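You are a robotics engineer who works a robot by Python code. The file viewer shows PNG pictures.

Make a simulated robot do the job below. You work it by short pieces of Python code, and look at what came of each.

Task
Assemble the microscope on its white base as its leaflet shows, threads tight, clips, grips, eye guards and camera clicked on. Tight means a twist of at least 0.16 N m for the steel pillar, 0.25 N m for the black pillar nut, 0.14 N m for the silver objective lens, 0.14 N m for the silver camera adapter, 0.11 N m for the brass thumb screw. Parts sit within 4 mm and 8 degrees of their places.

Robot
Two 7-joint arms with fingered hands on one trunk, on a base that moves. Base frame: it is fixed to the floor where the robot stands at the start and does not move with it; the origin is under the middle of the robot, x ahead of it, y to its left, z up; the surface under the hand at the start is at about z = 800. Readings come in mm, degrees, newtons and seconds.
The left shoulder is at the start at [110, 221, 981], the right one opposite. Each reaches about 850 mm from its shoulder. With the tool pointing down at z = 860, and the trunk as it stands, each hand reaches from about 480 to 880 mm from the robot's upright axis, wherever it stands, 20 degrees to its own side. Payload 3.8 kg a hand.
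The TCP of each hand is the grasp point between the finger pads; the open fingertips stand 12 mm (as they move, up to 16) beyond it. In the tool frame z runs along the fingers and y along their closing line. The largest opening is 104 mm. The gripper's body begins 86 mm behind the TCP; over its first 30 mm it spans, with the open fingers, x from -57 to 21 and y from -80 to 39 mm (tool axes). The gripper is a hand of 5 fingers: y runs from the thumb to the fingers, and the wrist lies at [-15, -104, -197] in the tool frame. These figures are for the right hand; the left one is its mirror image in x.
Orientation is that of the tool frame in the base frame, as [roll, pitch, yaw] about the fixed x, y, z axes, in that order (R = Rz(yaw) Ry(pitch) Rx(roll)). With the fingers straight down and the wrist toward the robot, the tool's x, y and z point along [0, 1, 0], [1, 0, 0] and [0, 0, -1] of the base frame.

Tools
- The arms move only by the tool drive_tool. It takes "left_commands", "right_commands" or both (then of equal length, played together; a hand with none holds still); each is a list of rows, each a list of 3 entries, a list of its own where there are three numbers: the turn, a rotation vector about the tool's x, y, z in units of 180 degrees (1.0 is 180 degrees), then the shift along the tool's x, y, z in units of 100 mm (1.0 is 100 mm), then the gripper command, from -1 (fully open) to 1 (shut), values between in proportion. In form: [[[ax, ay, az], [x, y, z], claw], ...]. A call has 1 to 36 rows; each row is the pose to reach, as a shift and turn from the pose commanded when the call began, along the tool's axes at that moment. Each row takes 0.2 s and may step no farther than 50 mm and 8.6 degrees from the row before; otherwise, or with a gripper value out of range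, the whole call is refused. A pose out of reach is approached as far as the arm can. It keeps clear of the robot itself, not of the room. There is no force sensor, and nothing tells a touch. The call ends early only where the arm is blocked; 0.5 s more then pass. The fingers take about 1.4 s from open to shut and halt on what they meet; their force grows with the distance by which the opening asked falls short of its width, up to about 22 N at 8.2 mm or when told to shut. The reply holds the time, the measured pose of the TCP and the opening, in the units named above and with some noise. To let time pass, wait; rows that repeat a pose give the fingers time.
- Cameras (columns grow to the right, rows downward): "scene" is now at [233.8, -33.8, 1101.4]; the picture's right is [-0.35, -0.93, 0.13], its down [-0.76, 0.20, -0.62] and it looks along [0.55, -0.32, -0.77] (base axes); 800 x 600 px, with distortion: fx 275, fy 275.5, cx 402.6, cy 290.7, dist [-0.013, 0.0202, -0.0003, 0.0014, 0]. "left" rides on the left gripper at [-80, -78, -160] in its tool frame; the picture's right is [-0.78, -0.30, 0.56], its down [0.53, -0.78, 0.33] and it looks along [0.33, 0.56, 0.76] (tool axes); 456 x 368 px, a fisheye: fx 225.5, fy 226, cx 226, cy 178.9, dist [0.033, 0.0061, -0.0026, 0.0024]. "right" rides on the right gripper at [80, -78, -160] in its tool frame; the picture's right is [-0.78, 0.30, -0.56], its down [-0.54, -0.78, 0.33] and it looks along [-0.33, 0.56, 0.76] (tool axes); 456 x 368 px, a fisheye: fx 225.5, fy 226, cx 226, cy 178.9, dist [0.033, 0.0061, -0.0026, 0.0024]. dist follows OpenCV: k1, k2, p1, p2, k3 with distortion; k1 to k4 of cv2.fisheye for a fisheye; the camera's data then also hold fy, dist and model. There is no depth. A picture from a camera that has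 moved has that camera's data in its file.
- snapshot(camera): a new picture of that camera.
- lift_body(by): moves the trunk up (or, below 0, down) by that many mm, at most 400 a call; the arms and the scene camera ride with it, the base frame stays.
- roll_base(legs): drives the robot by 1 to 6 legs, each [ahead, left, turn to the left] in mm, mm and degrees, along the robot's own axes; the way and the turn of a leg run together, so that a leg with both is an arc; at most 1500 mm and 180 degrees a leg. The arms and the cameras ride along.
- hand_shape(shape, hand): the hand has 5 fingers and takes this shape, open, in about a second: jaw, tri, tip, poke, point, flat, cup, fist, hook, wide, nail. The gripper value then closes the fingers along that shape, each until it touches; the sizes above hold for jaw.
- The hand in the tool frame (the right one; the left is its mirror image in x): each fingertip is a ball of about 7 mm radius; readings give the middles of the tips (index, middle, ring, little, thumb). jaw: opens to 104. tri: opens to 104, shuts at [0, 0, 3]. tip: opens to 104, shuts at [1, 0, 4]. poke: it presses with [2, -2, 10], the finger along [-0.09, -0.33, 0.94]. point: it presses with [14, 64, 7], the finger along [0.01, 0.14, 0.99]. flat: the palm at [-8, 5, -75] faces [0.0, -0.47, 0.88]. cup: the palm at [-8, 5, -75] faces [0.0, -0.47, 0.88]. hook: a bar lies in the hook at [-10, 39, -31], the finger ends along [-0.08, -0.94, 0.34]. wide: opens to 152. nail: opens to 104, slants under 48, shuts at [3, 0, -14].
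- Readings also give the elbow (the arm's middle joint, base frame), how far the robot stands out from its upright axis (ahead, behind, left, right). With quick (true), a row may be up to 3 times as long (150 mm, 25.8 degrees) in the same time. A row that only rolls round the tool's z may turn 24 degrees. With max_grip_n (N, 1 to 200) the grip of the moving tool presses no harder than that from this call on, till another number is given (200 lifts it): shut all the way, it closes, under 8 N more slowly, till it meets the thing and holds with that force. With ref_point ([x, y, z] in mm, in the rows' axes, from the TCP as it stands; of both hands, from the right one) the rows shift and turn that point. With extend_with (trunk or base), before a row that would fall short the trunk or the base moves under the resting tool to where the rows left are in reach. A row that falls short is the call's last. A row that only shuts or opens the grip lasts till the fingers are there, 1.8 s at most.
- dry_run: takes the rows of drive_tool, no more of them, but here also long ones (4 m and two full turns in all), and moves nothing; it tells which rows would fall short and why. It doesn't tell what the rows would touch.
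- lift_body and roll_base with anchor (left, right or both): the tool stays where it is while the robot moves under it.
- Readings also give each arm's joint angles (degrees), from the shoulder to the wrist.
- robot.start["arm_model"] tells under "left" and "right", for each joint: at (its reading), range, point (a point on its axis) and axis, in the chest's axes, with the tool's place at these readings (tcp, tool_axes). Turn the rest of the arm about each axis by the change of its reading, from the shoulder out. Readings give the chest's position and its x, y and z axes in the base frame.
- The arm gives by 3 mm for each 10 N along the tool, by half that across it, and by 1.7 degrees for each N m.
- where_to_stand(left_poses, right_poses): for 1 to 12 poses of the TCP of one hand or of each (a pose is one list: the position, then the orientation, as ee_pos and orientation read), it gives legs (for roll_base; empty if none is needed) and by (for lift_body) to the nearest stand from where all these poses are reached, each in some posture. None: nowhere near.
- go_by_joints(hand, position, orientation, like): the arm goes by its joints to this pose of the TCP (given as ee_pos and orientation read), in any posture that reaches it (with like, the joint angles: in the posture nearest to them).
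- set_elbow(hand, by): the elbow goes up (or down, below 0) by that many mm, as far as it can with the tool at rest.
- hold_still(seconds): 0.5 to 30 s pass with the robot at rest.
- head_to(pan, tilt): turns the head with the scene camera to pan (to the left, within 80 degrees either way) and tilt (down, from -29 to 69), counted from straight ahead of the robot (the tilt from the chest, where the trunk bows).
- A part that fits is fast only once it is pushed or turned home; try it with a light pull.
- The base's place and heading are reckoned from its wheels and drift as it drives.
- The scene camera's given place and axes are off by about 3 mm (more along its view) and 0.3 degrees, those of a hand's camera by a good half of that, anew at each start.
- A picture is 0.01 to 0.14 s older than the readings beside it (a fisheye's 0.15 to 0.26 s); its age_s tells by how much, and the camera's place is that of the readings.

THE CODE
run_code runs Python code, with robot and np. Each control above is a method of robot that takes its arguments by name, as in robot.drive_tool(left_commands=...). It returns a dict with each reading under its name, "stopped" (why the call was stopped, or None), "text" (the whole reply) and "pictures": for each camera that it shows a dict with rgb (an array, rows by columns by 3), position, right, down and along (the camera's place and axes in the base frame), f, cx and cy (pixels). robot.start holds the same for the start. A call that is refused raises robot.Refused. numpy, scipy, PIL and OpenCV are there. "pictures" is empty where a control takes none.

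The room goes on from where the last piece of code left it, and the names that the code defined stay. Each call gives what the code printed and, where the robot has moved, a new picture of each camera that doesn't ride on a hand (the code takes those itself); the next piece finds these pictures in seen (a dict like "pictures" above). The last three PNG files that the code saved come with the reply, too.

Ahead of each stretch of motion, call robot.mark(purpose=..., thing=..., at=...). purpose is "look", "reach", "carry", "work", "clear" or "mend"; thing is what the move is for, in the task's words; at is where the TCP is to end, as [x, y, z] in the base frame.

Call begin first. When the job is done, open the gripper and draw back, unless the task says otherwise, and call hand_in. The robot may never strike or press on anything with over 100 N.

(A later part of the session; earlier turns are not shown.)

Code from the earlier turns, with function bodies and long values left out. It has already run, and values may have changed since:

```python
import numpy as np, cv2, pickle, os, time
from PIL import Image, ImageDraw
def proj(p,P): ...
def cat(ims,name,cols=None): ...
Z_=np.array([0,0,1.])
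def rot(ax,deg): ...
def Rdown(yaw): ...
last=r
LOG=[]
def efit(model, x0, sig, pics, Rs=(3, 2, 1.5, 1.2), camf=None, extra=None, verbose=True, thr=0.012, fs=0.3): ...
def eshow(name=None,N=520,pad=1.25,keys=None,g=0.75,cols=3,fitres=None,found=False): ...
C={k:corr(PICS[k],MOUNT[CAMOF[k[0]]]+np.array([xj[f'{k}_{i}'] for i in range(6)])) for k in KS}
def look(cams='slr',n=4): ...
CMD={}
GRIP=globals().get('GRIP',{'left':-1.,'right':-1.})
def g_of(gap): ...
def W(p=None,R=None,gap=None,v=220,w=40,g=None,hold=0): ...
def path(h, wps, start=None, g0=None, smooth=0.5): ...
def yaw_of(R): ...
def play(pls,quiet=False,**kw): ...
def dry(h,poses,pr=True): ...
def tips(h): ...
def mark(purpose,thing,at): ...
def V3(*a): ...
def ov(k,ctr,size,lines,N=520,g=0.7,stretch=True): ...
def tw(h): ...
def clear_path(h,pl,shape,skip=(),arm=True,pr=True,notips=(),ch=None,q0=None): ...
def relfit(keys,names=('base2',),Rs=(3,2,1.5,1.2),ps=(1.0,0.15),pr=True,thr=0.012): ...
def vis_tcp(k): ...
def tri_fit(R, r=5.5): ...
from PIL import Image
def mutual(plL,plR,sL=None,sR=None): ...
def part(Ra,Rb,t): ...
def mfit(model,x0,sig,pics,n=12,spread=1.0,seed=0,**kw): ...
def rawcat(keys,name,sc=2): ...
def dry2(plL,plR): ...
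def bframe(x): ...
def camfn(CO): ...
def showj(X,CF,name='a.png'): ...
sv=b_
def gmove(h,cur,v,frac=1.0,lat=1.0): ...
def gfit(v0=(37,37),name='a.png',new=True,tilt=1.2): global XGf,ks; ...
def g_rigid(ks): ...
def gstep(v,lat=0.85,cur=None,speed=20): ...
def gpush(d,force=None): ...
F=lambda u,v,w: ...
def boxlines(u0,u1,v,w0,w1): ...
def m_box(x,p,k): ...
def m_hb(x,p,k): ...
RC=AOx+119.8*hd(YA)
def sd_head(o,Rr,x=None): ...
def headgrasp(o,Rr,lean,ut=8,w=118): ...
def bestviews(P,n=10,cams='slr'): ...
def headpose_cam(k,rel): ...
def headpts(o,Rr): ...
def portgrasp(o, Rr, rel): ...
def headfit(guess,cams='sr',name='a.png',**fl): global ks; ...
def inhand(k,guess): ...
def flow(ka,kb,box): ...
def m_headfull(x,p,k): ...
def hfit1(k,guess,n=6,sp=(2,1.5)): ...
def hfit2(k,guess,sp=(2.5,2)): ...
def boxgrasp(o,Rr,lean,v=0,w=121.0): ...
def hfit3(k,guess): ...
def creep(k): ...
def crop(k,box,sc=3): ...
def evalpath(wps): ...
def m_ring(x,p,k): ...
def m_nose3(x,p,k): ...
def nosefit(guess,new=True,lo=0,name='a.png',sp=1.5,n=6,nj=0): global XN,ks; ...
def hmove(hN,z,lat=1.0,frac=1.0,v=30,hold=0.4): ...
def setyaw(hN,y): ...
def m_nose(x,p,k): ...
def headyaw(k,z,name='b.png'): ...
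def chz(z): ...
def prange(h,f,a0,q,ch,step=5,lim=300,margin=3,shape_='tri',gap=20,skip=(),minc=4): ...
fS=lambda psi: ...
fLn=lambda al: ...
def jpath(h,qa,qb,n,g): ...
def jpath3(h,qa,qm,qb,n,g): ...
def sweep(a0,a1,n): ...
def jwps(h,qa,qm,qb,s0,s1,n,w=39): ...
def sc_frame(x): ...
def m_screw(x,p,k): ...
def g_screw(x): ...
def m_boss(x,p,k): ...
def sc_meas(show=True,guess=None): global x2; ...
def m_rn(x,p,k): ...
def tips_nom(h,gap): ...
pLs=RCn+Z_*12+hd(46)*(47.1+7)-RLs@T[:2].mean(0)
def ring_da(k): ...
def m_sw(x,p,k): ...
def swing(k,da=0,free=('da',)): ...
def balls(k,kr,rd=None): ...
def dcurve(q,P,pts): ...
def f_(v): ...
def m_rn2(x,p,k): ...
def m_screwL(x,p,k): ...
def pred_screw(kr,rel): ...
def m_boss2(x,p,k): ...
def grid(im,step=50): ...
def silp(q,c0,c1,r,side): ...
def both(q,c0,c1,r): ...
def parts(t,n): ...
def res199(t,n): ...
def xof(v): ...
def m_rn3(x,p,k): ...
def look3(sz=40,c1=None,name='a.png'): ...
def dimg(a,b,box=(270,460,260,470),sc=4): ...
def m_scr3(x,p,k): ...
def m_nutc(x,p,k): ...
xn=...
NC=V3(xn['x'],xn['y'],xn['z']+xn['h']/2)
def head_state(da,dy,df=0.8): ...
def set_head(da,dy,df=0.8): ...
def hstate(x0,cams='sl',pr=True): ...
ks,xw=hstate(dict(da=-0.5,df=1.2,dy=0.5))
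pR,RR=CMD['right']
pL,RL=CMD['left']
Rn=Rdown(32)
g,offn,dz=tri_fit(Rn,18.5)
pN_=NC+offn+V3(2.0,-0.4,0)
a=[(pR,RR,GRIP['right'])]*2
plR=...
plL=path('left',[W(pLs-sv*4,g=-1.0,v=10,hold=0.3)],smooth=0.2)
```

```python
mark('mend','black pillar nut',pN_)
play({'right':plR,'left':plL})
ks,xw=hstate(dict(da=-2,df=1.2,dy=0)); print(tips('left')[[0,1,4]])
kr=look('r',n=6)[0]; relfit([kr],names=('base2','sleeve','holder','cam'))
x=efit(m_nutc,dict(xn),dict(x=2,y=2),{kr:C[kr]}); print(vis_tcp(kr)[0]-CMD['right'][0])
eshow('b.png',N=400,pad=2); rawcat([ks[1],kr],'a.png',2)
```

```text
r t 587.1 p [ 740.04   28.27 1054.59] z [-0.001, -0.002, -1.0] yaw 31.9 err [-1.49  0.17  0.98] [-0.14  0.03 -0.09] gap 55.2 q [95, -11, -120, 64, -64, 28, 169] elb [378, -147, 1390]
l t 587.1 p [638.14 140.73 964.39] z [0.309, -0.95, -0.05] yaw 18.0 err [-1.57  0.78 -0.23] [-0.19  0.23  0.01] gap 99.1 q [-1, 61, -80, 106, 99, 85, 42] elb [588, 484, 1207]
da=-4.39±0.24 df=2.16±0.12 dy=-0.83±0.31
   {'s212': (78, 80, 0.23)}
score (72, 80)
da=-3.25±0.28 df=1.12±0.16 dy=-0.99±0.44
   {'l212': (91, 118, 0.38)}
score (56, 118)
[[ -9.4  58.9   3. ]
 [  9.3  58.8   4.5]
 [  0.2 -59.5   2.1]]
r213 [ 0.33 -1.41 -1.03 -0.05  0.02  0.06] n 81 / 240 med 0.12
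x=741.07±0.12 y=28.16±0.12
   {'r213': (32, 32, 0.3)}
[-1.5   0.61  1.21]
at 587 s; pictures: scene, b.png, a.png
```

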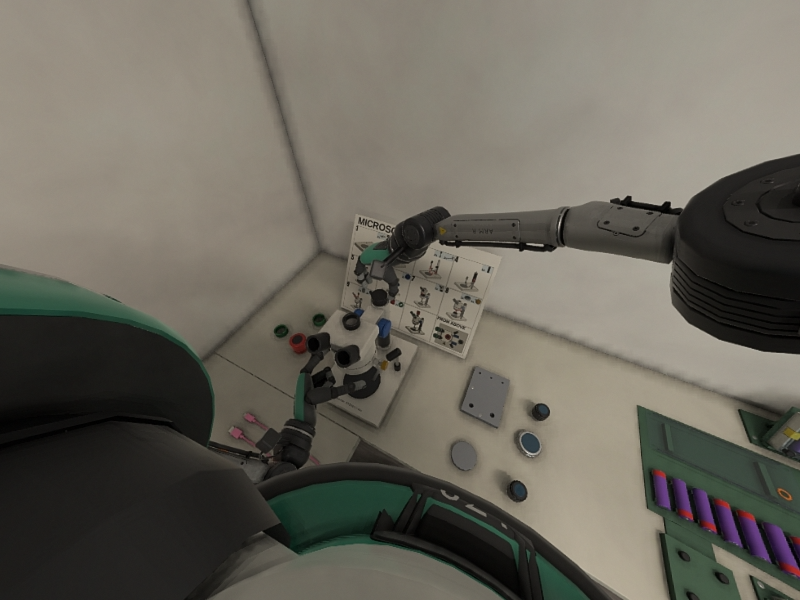

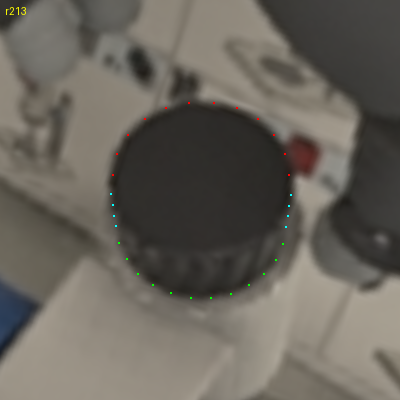

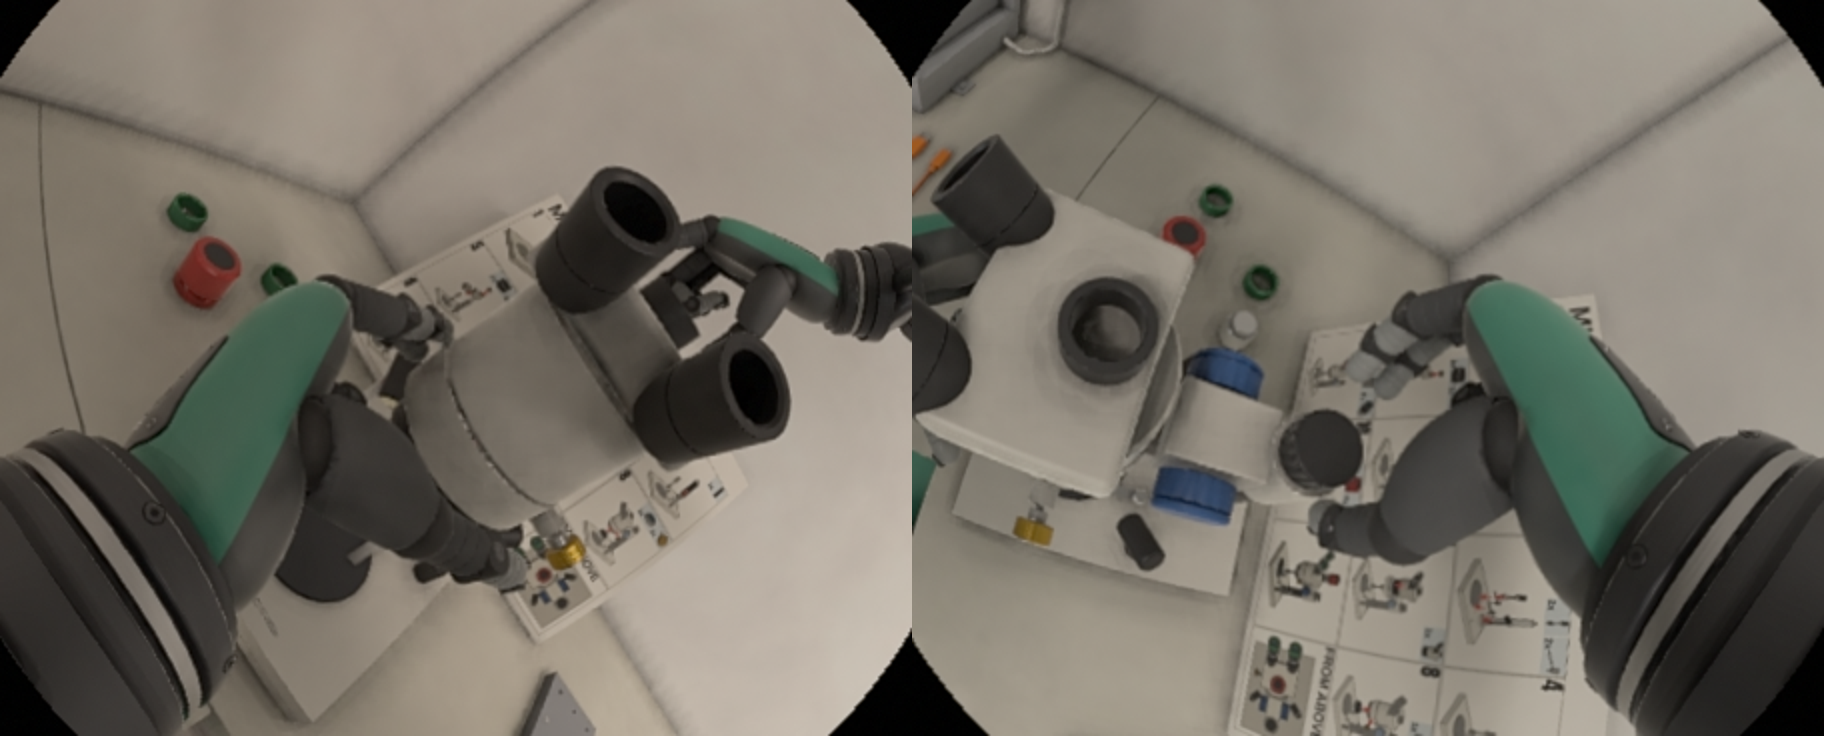

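```python
pN_=V3(740.6,28.3,NC[2])+offn+V3(1.5,-0.6,-0.8)
dry('right',[(pN_,Rdown(a)) for a in (32,20,10,0,-10,-20,-30)])
plR=path('right',[W(pN_,Rn,gap=50,v=70,hold=0.2)],smooth=0.3)
play({'right':plR+[(pN_,Rn,1.0)],'left':[(*CMD['left'],GRIP['left'])]},max_grip_n=200)
tw('right')
kr=look('r',n=6)[0]
def nutview(k): return ov(k,NC,70,[],N=450,g=0.6)
cat([nutview(kr)],'a.png'); KN=[kr]
```

```text
right dry: right hand would fall short: row 3, 4, 5, 6, 7 (row 3: joint 2, 7 at its end (1 is at the shoulder); short by 2.0 mm and 10.0 degrees; another posture of the arm reaches the last pose; with extend_with the robot looks for a place from which the rows are in reach)
r t 589.6 p [ 741.04   28.28 1024.49] z [-0.001, -0.002, -1.0] yaw 31.9 err [-0.84  0.72 -0.32] [-0.14  0.03 -0.09] gap 30.0 q [89, -11, -118, 61, -70, 29, 170] elb [378, -146, 1353]
l t 589.6 p [638.34 140.93 964.49] z [0.309, -0.95, -0.05] yaw 18.0 err [-1.37  0.98 -0.13] [-0.19  0.23  0.01] gap 99.1 q [-1, 61, -80, 107, 100, 86, 42] elb [588, 485, 1206]
   lag deg [-0.09 -0.09  0.06] pos [-0.97  1.09  0.28] gap 30.0 tips [  9.1  20.9   3.6  -8.9  19.7   4.3  -0.5 -24.9   3.7]
at 590 s; pictures: scene, a.png
```

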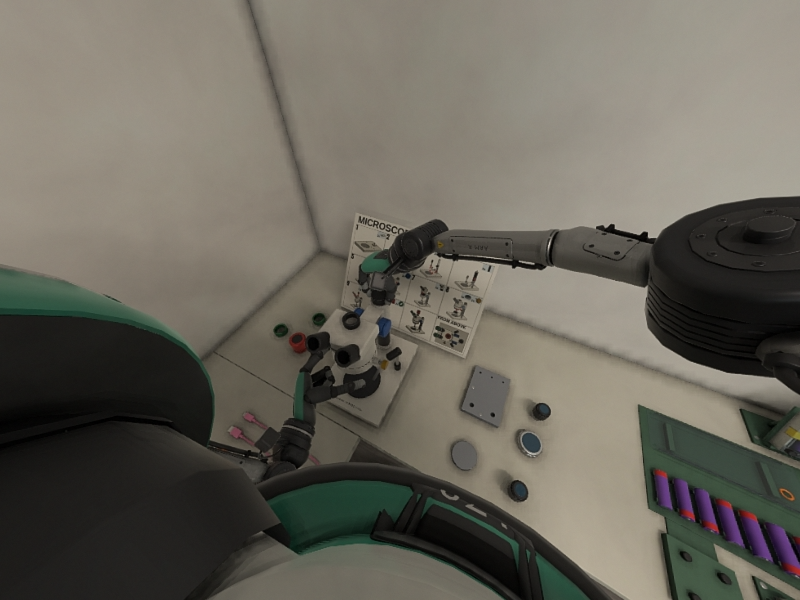

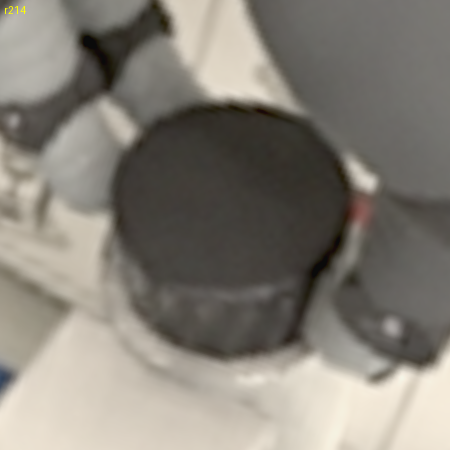

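```python
pR,RR=CMD['right']
print([ (a,'every' in dry('right',[(pR,Rdown(a))],pr=False)) for a in (24,20,18,16,14,12)])
def nstep(d):
    p,R=CMD['right']; R2=rot(R[:,2],d)@R
    play({'right':[(p,rot(R[:,2],d/2)@R,1.0)]+[(p,R2,1.0)]*3,'left':[(*CMD['left'],GRIP['left'])]},quiet=True)
    print('yaw %.0f'%yaw_of(R2),end=''); tw('right')
    ks=look('sr',n=4); C[ks[0]]=dict(C[ks[0]],**{q:C['s186'][q] for q in ('position','right','down','along')})
    x=efit(m_sw,dict(da=nstep.da,df=1.5,dy=-0.8),dict(da=2,df=2,dy=2),{ks[0]:C[ks[0]]},verbose=False); nstep.da=x['da']
    print('    ',{k:round(v,2) for k,v in x.items()},'left tips',tips('left')[[0,1],1],'q',last['right_joint angles']); KN.append(ks[1])
nstep.da=-3.5
nstep(6)
cat([nutview(k) for k in KN],'a.png')
```

```text
[(24, True), (20, True), (18, True), (16, False), (14, False), (12, False)]
yaw 26   lag deg [0.21 0.3  0.3 ] pos [-1.17  1.95  0.55] gap 27.2 tips [  9.3  19.7   4.6  -8.9  19.7   4.3  -2.1 -23.7   2.5]
     {'da': np.float64(-2.15), 'df': np.float64(1.26), 'dy': np.float64(-0.12)} left tips [58.9 58.8] q [100.1, -17.8, -134.1, 64.1, -48.9, 17.9, 171.9]
at 591 s; pictures: scene, a.png
```

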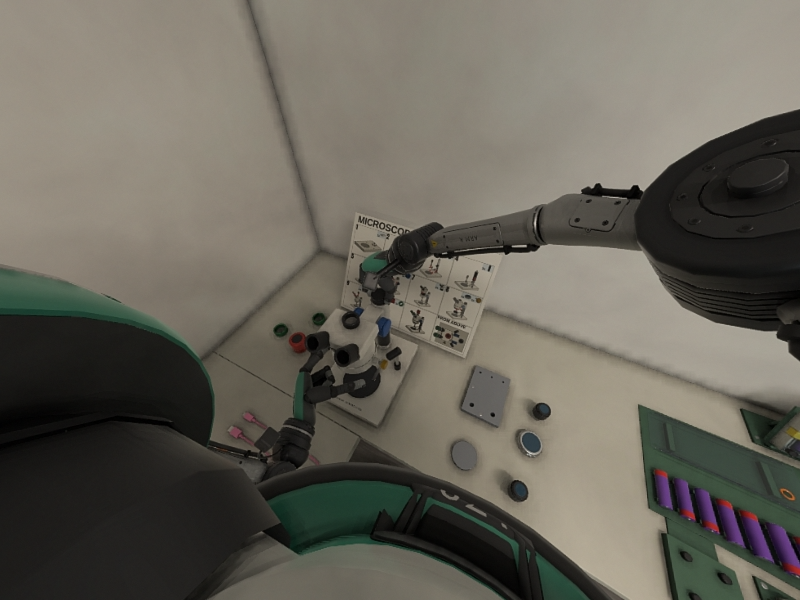

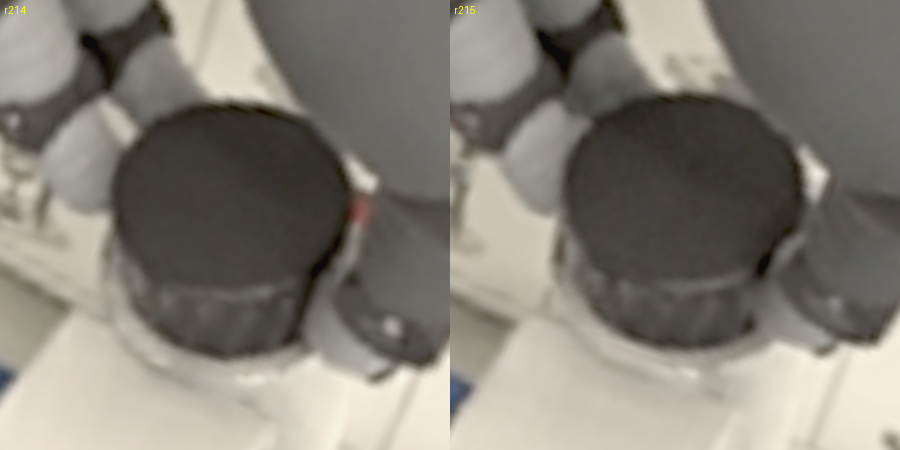

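```python
nstep(6)
cat([nutview(k) for k in KN],'a.png')
```

```text
yaw 20   lag deg [0.5  0.51 0.49] pos [-1.34 -1.85  1.43] gap 21.7 tips [  9.2  18.9   4.   -9.9  19.2   4.9  -4.2 -22.    1.9]
     {'da': np.float64(0.06), 'df': np.float64(0.61), 'dy': np.float64(0.33)} left tips [58.9 58.8] q [106.5, -23.2, -143.0, 66.4, -34.9, 11.6, 173.5]
at 592 s; pictures: scene, a.png
```

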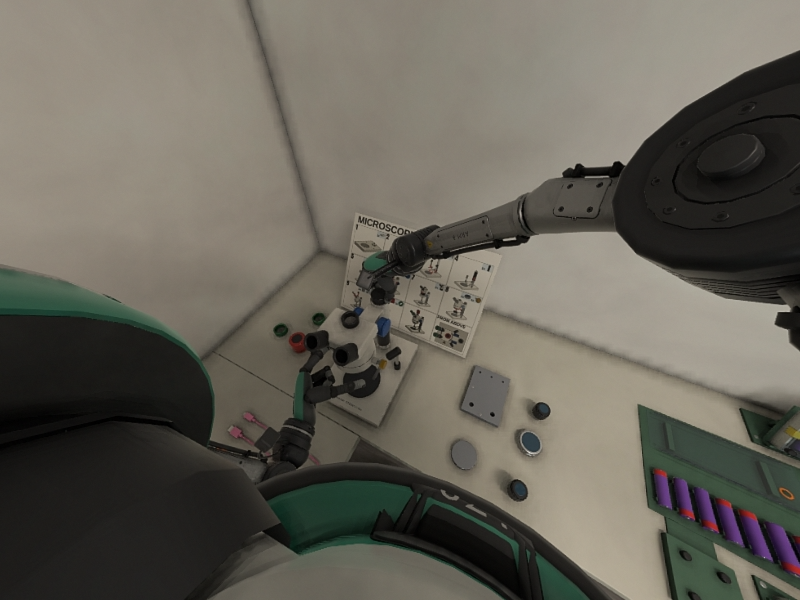

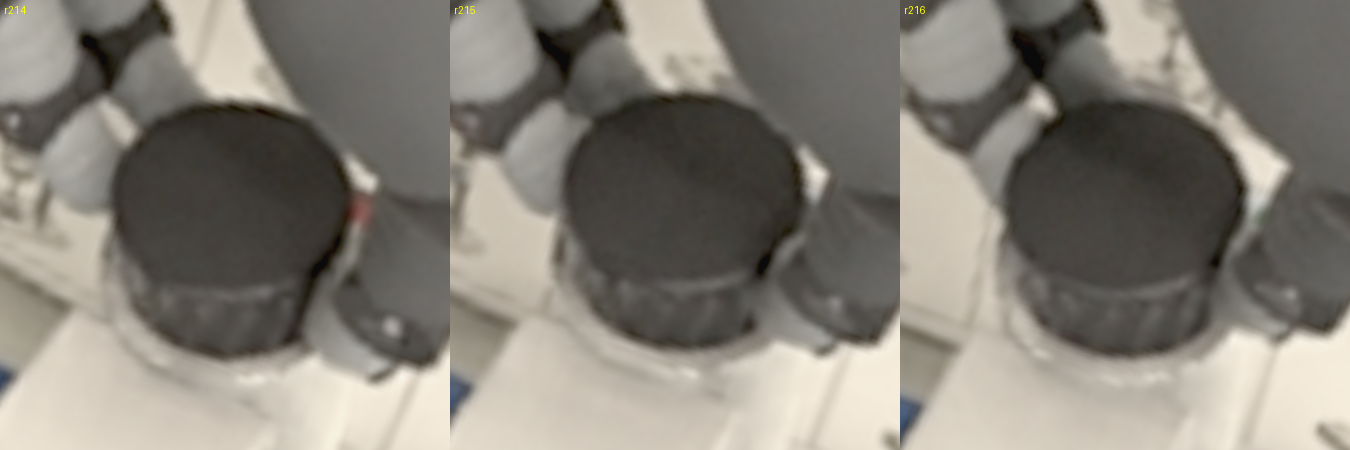

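```python
kl=look('l',n=6)[0]; relfit([kl],names=('base2','sleeve','lampL','lampR'))
x=mfit(m_rn2,dict(da=0.5,df=0,dz=0,Ro=47.1),dict(da=2,dz=1),{kl:C[kl]},n=4)
pv_,Rv_=vis_tcp(kl); T=tips('left')[[0,1]]@Rv_.T+pv_
print('ball gap',(np.linalg.norm((T-(RC+sv*x['da']))[:,:2],axis=1)-47.1-7).round(2),T[:,2].round(1),tips('left')[[0,1]])
pR,RR=CMD['right']
print([(a,'every' in dry('right',[(pR,Rdown(b)) for b in np.linspace(25,a,4)],pr=False)) for a in (40,45,50,55)])
cat([ov(kl,RC+sv*47+Z_*12,50,[],N=500),dimg('s212',[k for k in C if k[0]=='s'][-1],sc=3)],'a.png')
```

```text
l217 [ 0.53  0.12 -1.49 -0.21  0.04  0.  ] n 83 / 258 med 0.22
da=-1.70±0.10 dz=0.65±0.12
   {'l217': (33, 43, 0.21)}
score (25, 43)
ball gap [ 0.2  -0.23] [973.2 954.4] [[-9.4 58.9  3. ]
 [ 9.3 58.8  4.5]]
[(40, True), (45, True), (50, True), (55, True)]
at 592 s; pictures: scene, a.png
```

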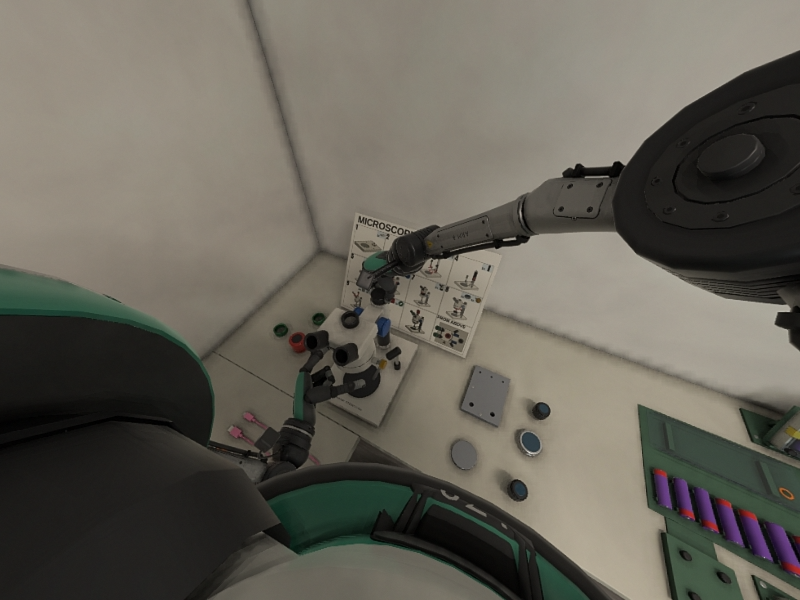

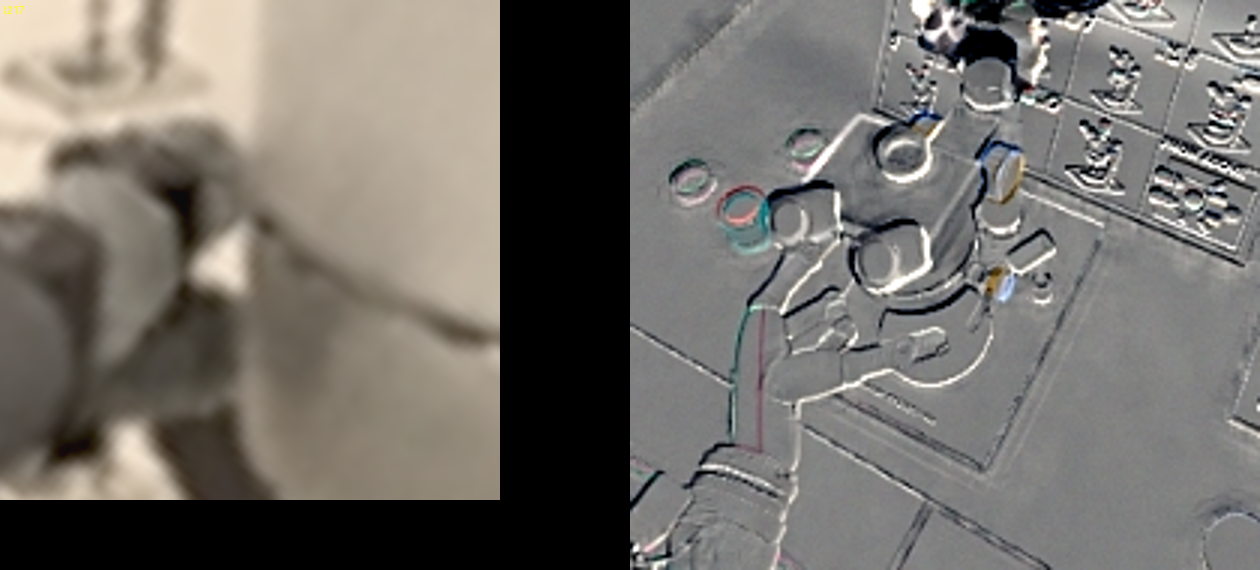

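```python
def swing2(k,da0,dy0=0):
    relfit([k],names=('base2','holder','ep2','cam'),pr=False)
    x=mfit(m_sw,dict(da=da0,df=1,dy=dy0),dict(da=2,df=2,dy=2),{k:C[k]},n=4,spread=0.5,verbose=False) if False else None
    x=dict(da=da0,df=1,dy=dy0)
    for it in range(2): x=efit(m_sw,x,dict(da=3,df=3,dy=3),{k:C[k]},verbose=False)
    return x
for k,d,y in (('s181',0,0),('s186',0,0),('s189',1.5,0),('s191',1.5,0),('s193',0,0),('s194',-4.5,0),('s203',-4.5,0),('s205',1,2),('s206',-2,4),('s207',-2,4),('s209',1,4),('s211',-0.5,0),('s212',-4,-0.5),('s215',-2.5,0),('s216',-1,0)):
    print(k,{q:round(float(v),2) for q,v in swing2(k,d,y).items()},(C[k]['position']-C['s186']['position']).round(1))
```

```text
s181 {'da': 0.9, 'df': 0.26, 'dy': 0.51} [0.2 0.5 0.7]
s186 {'da': 0.46, 'df': 0.01, 'dy': 0.21} [0. 0. 0.]
s189 {'da': 2.1, 'df': -0.22, 'dy': 0.5} [-0.   0.2  0.9]
s191 {'da': 2.29, 'df': -0.34, 'dy': 0.66} [0.2 0.  1.2]
s193 {'da': 1.17, 'df': 0.29, 'dy': 0.76} [0.7 0.9 1.2]
s194 {'da': -3.6, 'df': 1.05, 'dy': 0.91} [0.2 0.6 1.7]
s203 {'da': -3.57, 'df': 1.04, 'dy': 0.86} [0.4 0.6 2.3]
s205 {'da': 2.82, 'df': 0.72, 'dy': 2.77} [-0.1  1.4  2. ]
s206 {'da': -0.79, 'df': 0.38, 'dy': 4.51} [0.1 0.2 1.9]
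s207 {'da': -0.98, 'df': 1.01, 'dy': 4.54} [0.5 0.6 0.8]
s209 {'da': 2.27, 'df': 1.0, 'dy': 4.26} [0.5 0.8 0.8]
s211 {'da': 0.58, 'df': 0.93, 'dy': 0.48} [0.2 1.3 0.8]
s212 {'da': -1.57, 'df': 0.67, 'dy': 0.56} [0.8 1.  4. ]
s215 {'da': -1.7, 'df': 1.19, 'dy': 0.12} [ 1.   0.4 -0.3]
s216 {'da': 0.61, 'df': 1.01, 'dy': 0.66} [0.  1.  0.6]
at 592 s; pictures: none, as the robot has not moved
```

```python
pR,RR=CMD['right']
R48=Rdown(48)
pl=[(pR,Rdown(26),1.0),(pR,Rdown(29),g_of(46)),(pR,Rdown(29),g_of(50)),(pR,Rdown(38),g_of(50)),(pR,R48,g_of(50)),(pR,R48,g_of(50)),(pR,R48,g_of(50))]
clear_path('right',pl[2:],'tri')
play({'right':pl,'left':[(*CMD['left'],GRIP['left'])]}); tw('right')
ks=look('sr',n=6); print({q:round(float(v),2) for q,v in swing2(ks[0],-1).items()})
relfit(ks[1:],names=('base2','sleeve','holder','cam'))
x=efit(m_nutc,dict(xn,x=740.5,y=28.3),dict(x=2,y=2),{ks[1]:C[ks[1]]}); pv,Rv=vis_tcp(ks[1]); print('tcp-nut',pv-V3(x['x'],x['y'],NC[2]),tri_fit(R48,18.5)[1])
cat([nutview(ks[1])],'a.png')
```

```text
right clear [(6.3, 'nut', 'tipT', 0), (6.7, 'arm', 'tipT', 0), (17.4, 'pillar', 'tipT', 0), (25.3, 'gripL', 'tipI', 2), (29.0, 'gripR', 'tipT', 0)] ik 0.0 rows 5
r t 594.0 p [ 741.64   28.08 1025.19] z [0.002, 0.005, -1.0] yaw 48.2 err [-0.24  0.52  0.38] [ 0.29 -0.13  0.2 ] gap 50.6 q [84, -13, -112, 50, -54, 40, 134] elb [381, -137, 1334]
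l t 594.0 p [638.13 141.13 964.59] z [0.309, -0.95, -0.05] yaw 18.0 err [-1.57  1.18 -0.03] [-0.19  0.23  0.01] gap 99.1 q [-2, 61, -79, 107, 99, 85, 42] elb [589, 485, 1208]
   lag deg [0.2  0.15 0.19] pos [-0.86  1.16  0.44] gap 50.6 tips [  8.8  32.1   3.9  -8.6  32.3   4.    0.  -33.5   3.2]
{'da': -0.22, 'df': 0.81, 'dy': 0.7}
r218 [-0.31 -0.21 -0.5  -0.07  0.06 -0.06] n 93 / 240 med 0.11
x=740.65±0.10 y=28.70±0.10
   {'r218': (32, 32, 0.21)}
tcp-nut [0.51 0.15 3.98] [-0.18 -0.2   3.73]
at 594 s; pictures: scene, a.png
```

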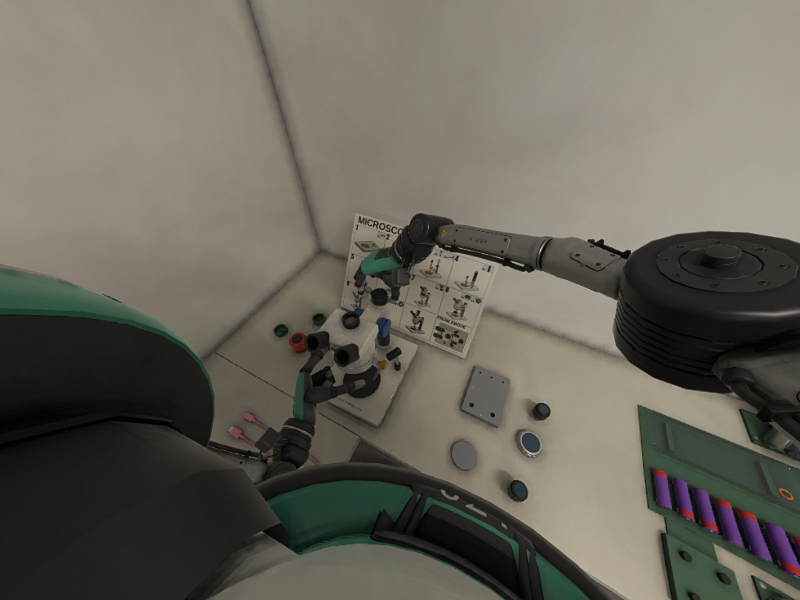

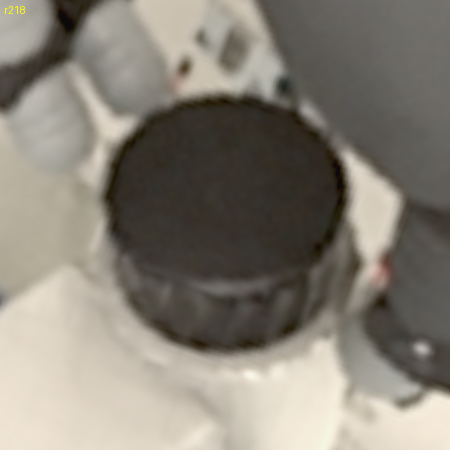

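```python
pR,RR=CMD['right']; pR=pR+V3(-0.6,-0.3,0)
play({'right':[(pR,RR,g_of(44)),(pR,RR,1.0)],'left':[(*CMD['left'],GRIP['left'])]},quiet=True); tw('right')
def nstep(d):
    p,R=CMD['right']; R2=rot(R[:,2],d)@R
    play({'right':[(p,rot(R[:,2],d/2)@R,1.0)]+[(p,R2,1.0)]*2,'left':[(*CMD['left'],GRIP['left'])]},quiet=True)
    print('yaw %.0f'%yaw_of(R2),end=''); tw('right')
    ks=look('sr',n=4); x=swing2(ks[0],0)
    print('    ',{k:round(float(v),2) for k,v in x.items()},'left tips',tips('left')[[0,1],1]); KN.append(ks[1])
KN=[]
nstep(7); nstep(5)
cat([nutview(k) for k in KN],'a.png')
```

```text
lag deg [0.01 0.15 0.14] pos [-0.67  0.53  0.58] gap 29.7 tips [  9.2  21.4   3.6 -10.5  21.9   3.1   0.2 -23.3   3.1]
yaw 41   lag deg [0.4  0.38 0.35] pos [-0.86  1.53  0.47] gap 28.3 tips [  9.   20.3   4.4  -9.3  21.    4.2  -2.1 -23.5   2.8]
     {'da': -0.48, 'df': 1.05, 'dy': 0.24} left tips [58.9 58.8]
yaw 36   lag deg [-0.19 -0.21 -0.17] pos [-1.81 -0.27  1.79] gap 22.0 tips [ 10.4  17.6   3.9  -8.6  20.8   4.4  -0.1 -21.2   3.3]
     {'da': 0.37, 'df': 0.96, 'dy': 0.56} left tips [58.9 58.8]
at 599 s; pictures: scene, a.png
```

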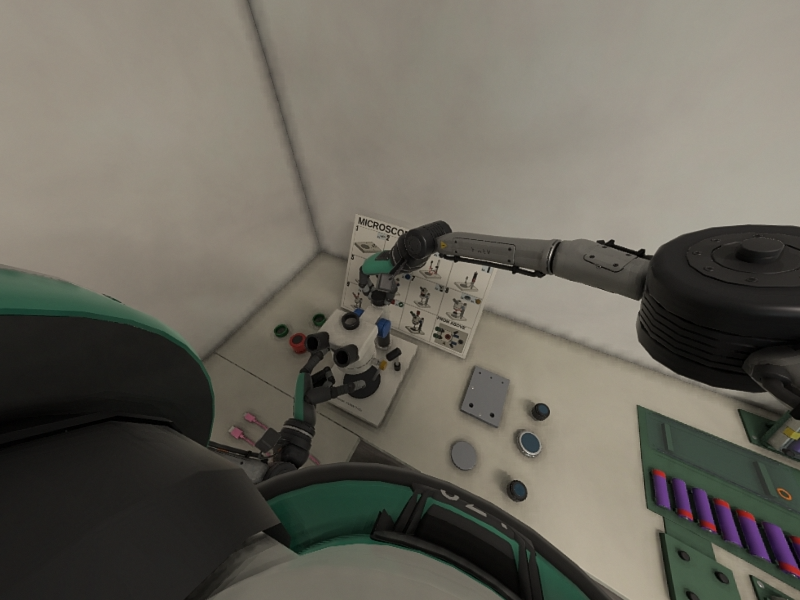

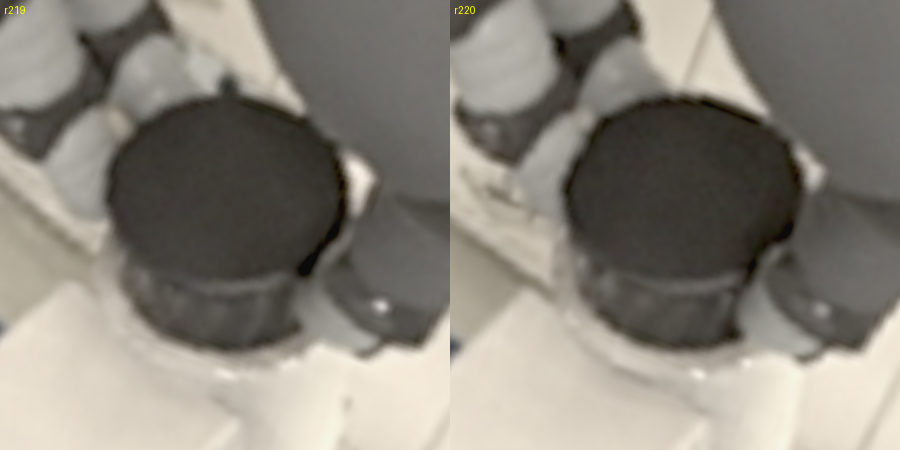

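```python
pR,RR=CMD['right']; pL,RL=CMD['left']
pl=[(pR,RR,g_of(48)),(pR,Rdown(42),g_of(48)),(pR,R48,g_of(48)),(pR,R48,g_of(48)),(pR,R48,1.0)]
plL=[(pL+sv*3,RL,-1.0),(pL+sv*8,RL,-1.0),(pL+sv*11,RL,-1.0)]
play({'right':pl,'left':plL},quiet=True); tw('right')
ks=look('s',n=4); print({k:round(float(v),2) for k,v in swing2(ks[0],0).items()})
KN=[]
nstep(8); nstep(4)
cat([nutview(k) for k in KN],'a.png')
```

```text
lag deg [0.   0.07 0.02] pos [-1.4   1.41  0.99] gap 27.8 tips [  8.8  20.8   3.8  -9.2  20.8   3.7   0.  -23.1   2.3]
{'da': 0.03, 'df': 1.05, 'dy': 0.47}
yaw 40   lag deg [0.   0.12 0.17] pos [-1.09  1.34  0.78] gap 26.1 tips [ 10.2  19.9   4.   -9.2  20.8   3.7  -1.9 -23.4   2.7]
     {'da': 0.72, 'df': 0.93, 'dy': 0.73} left tips [58.9 58.8]
yaw 36   lag deg [0.4  0.43 0.48] pos [-1.79  1.73  0.44] gap 25.7 tips [ 10.2  19.9   4.   -8.2  22.1   4.6  -3.1 -22.6   3. ]
     {'da': 0.94, 'df': 1.01, 'dy': 0.69} left tips [58.9 58.8]
at 603 s; pictures: scene, a.png
```

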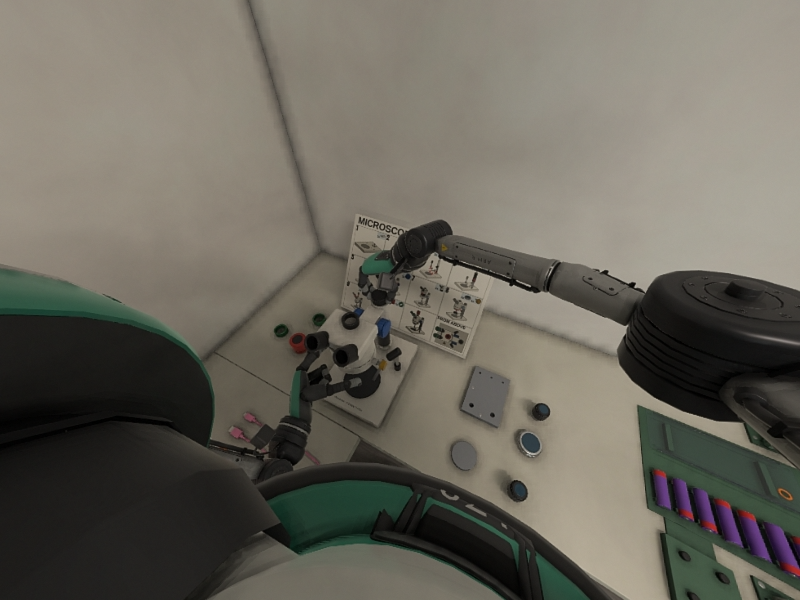

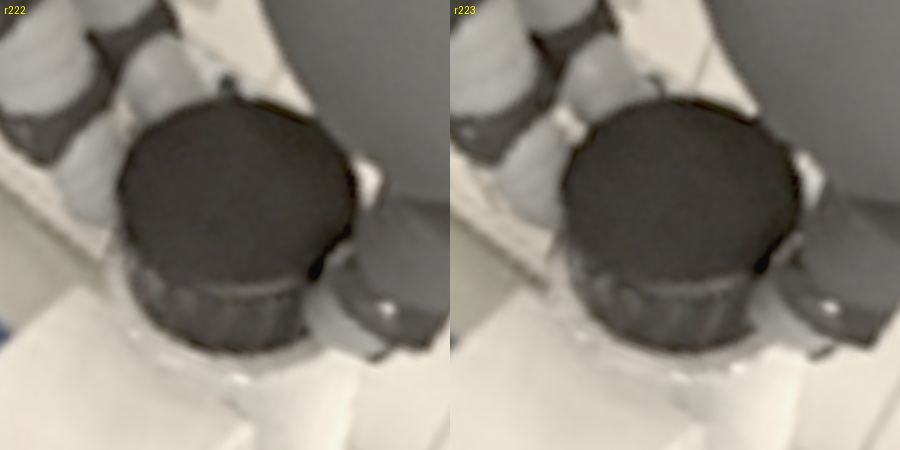

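```python
nstep(5)
cat([nutview(k) for k in KN],'a.png')
```

```text
yaw 31   lag deg [0.5  0.42 0.4 ] pos [-1.12  1.66  0.77] gap 25.5 tips [ 10.1  19.3   3.7  -7.5  20.4   4.4  -3.1 -22.6   3. ]
     {'da': 1.84, 'df': 0.79, 'dy': -0.05} left tips [58.9 58.8]
at 604 s; pictures: scene, a.png
```

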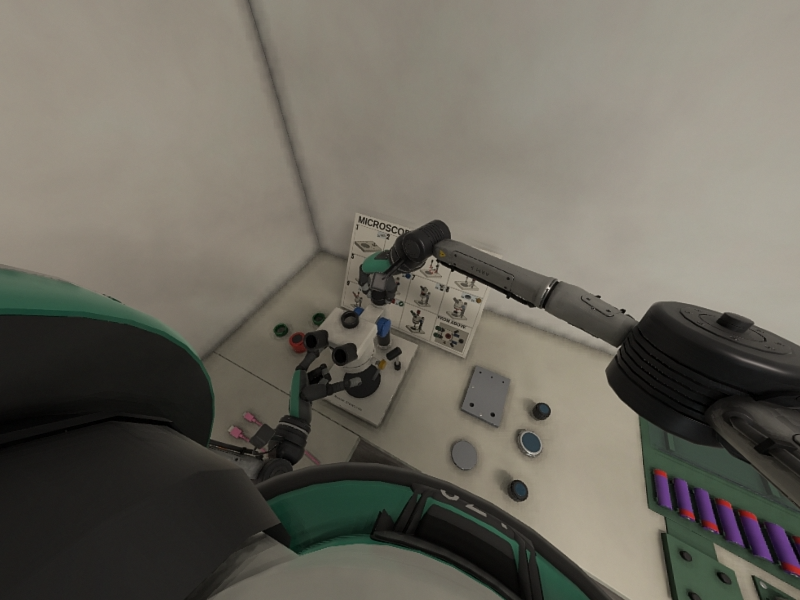

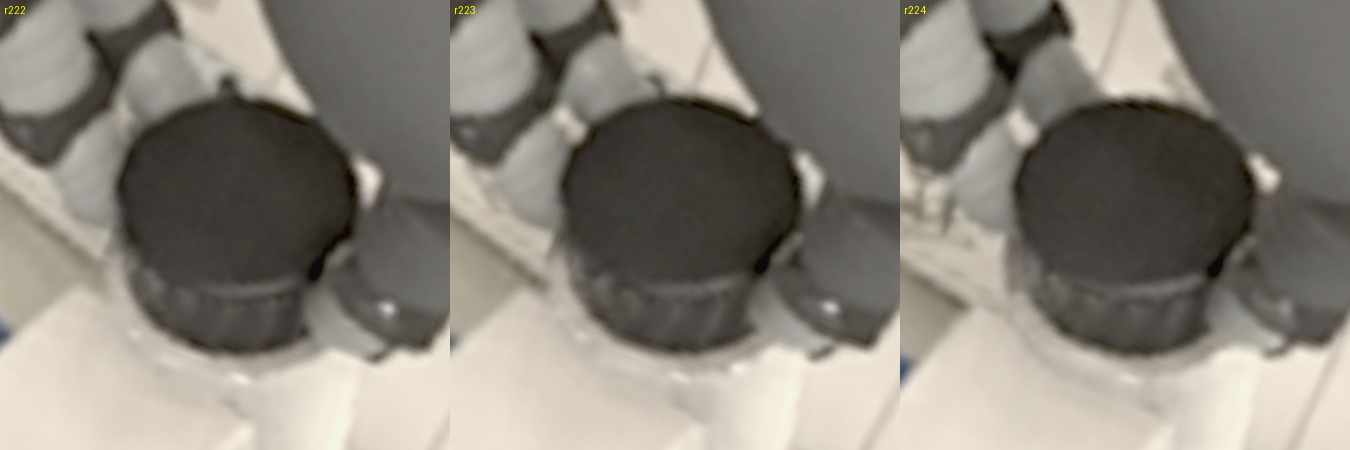

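```python
pR,RR=CMD['right']
play({'right':[(pR,RR,1.0)]*3},quiet=True,max_grip_n=200); tw('right')
def nstep(d):
    p,R=CMD['right']; R2=rot(R[:,2],d)@R
    play({'right':[(p,rot(R[:,2],d/2)@R,1.0)]+[(p,R2,1.0)]*2},quiet=True)
    print('yaw %.0f'%yaw_of(R2),end=''); tw('right')
    ks=look('sr',n=4); x=swing2(ks[0],1)
    print('    ',{k:round(float(v),2) for k,v in x.items()},last['right_joint angles']); KN.append(ks[1])
nstep(5)
cat([nutview(k) for k in KN],'a.png')
print([l for l in LOG if 'grip' in str(l).lower()][-3:] if False else last['text'][:300])
```

```text
lag deg [0.6  0.5  0.53] pos [-1.1   1.19  0.77] gap 25.7 tips [  9.6  20.4   4.4  -7.5  20.4   4.4  -0.3 -23.4   3.3]
yaw 26   lag deg [0.6  0.68 0.7 ] pos [-1.38  1.44  1.08] gap 25.5 tips [ 10.7  19.7   4.   -9.2  20.8   4.5  -0.2 -23.4   3. ]
     {'da': 5.72, 'df': 1.32, 'dy': 0.19} [53.2, -8.5, -67.0, 64.0, -129.6, 58.6, 171.5]
t: 606.0
left_ee_pos: [648.2, 147.5, 965.8]
left_orientation: [-174.5, 87.1, 113.2]
left_finger_gap: 99.1
left_shape: tri
left_fingertips: [[-9.4, 58.9, 3.0], [9.3, 58.8, 4.5], [24.7, -6.6, -56.1], [37.3, -7.3, -62.3], [0.2, -59.5, 2.1]]
left_joint angles: [-1.9, 62.3, -79.1, 106.5, 99.4, 84.9, 43.5
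at 606 s; pictures: scene, a.png
```

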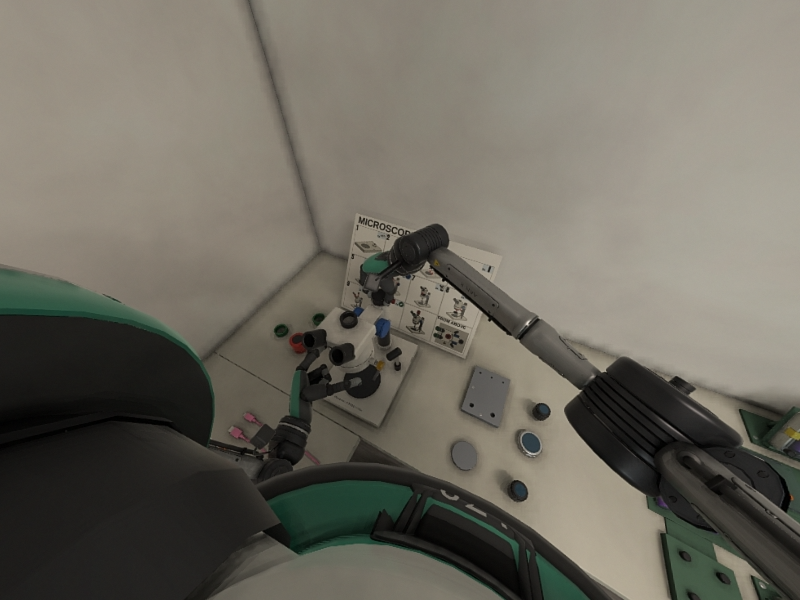

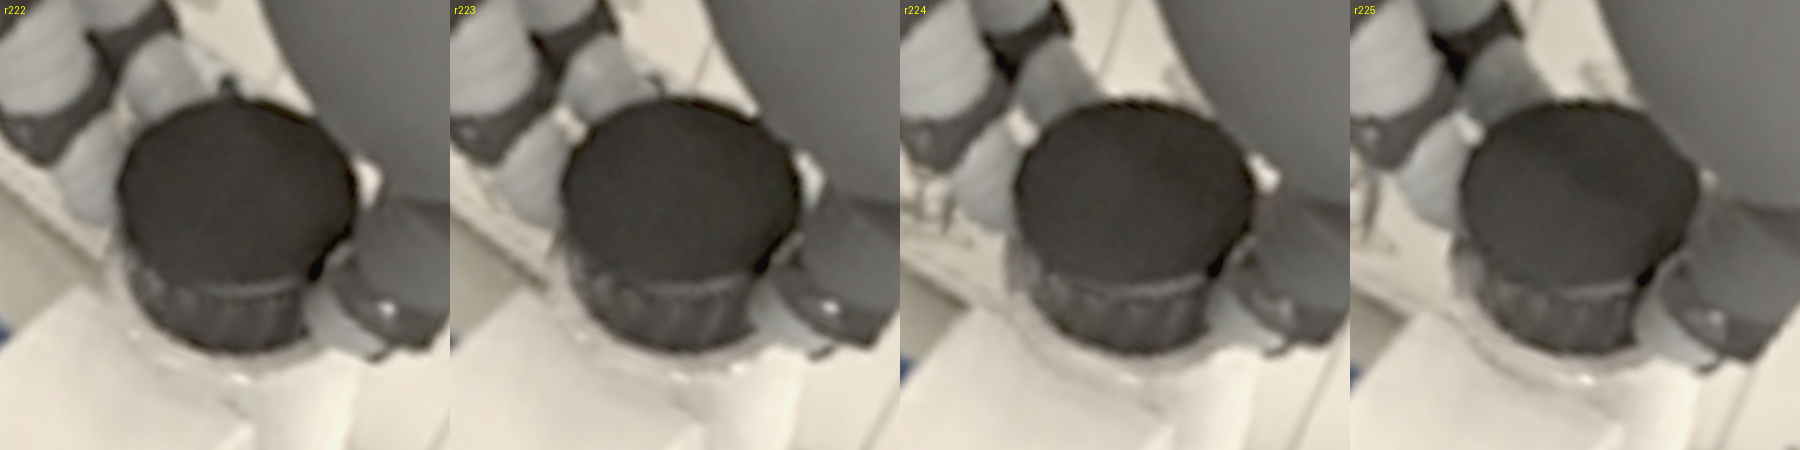

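```python
def unwrap_nut(k,show=True):
    if k[0]=='r' and int(k[1:])>=213: relfit([k],names=('base2','sleeve','holder','cam'),pr=False)
    x=efit(m_nutc,dict(xn,x=740.4,y=28.5),dict(x=2,y=2,z=0.5),{k:C[k]},verbose=False)
    c=V3(x['x'],x['y'],x['z']); az=np.arange(60,260,0.5); zs=np.linspace(17,3,56)
    P=c+18.3*np.stack([np.cos(np.radians(az)),np.sin(np.radians(az)),0*az],1)[None]+zs[:,None,None]*Z_
    m=proj(C[k],P).astype(np.float32); g=cv2.remap(C[k]['rgb'].astype(np.float32).mean(2),m[...,0],m[...,1],cv2.INTER_CUBIC)
    d=C[k]['position']-c
    return az,g,np.degrees(np.arctan2(d[1],d[0]))%360
rows=[];prof={}
for k in ('r200','r206','r213','r214','r215','r216','r218','r219','r220','r222','r223','r224','r225'):
    az,g,ca=unwrap_nut(k); pr=g[10:46].mean(0); hp=pr-cv2.GaussianBlur(pr[None],(0,0),14)[0]
    w=np.exp(-0.5*((az-(ca-8))/22)**2)
    res=[(abs((hp*w*np.exp(1j*np.radians(az)*n)).sum())/w.sum(),n) for n in range(12,32)]
    prof[k]=(az,hp,w); print(k,round(ca),[(round(a,2),n) for a,n in sorted(res)[::-1][:3]])
    im=Image.fromarray(np.clip(128+(g-cv2.GaussianBlur(g,(0,0),14))*10,0,255).astype(np.uint8)).convert('RGB').resize((1200,70)); ImageDraw.Draw(im).text((2,2),k,fill=(255,255,0)); rows.append(im)
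cat(rows,'a.png',1)
```

```text
r200 193 [(np.float64(0.85), 18), (np.float64(0.83), 19), (np.float64(0.8), 17)]
r206 192 [(np.float64(0.8), 18), (np.float64(0.77), 19), (np.float64(0.76), 17)]
r213 166 [(np.float64(1.58), 18), (np.float64(1.57), 19), (np.float64(1.34), 20)]
r214 166 [(np.float64(0.97), 19), (np.float64(0.94), 18), (np.float64(0.83), 20)]
r215 161 [(np.float64(0.77), 19), (np.float64(0.76), 18), (np.float64(0.66), 20)]
r216 157 [(np.float64(0.99), 19), (np.float64(0.98), 18), (np.float64(0.83), 20)]
r218 183 [(np.float64(0.82), 18), (np.float64(0.8), 19), (np.float64(0.7), 17)]
r219 176 [(np.float64(0.92), 18), (np.float64(0.85), 19), (np.float64(0.82), 17)]
r220 171 [(np.float64(0.65), 19), (np.float64(0.63), 20), (np.float64(0.51), 18)]
r222 175 [(np.float64(0.83), 18), (np.float64(0.76), 19), (np.float64(0.76), 17)]
r223 172 [(np.float64(0.8), 19), (np.float64(0.79), 18), (np.float64(0.67), 17)]
r224 166 [(np.float64(0.89), 18), (np.float64(0.87), 19), (np.float64(0.76), 17)]
r225 162 [(np.float64(0.75), 19), (np.float64(0.73), 20), (np.float64(0.64), 18)]
at 606 s; pictures: a.png
```

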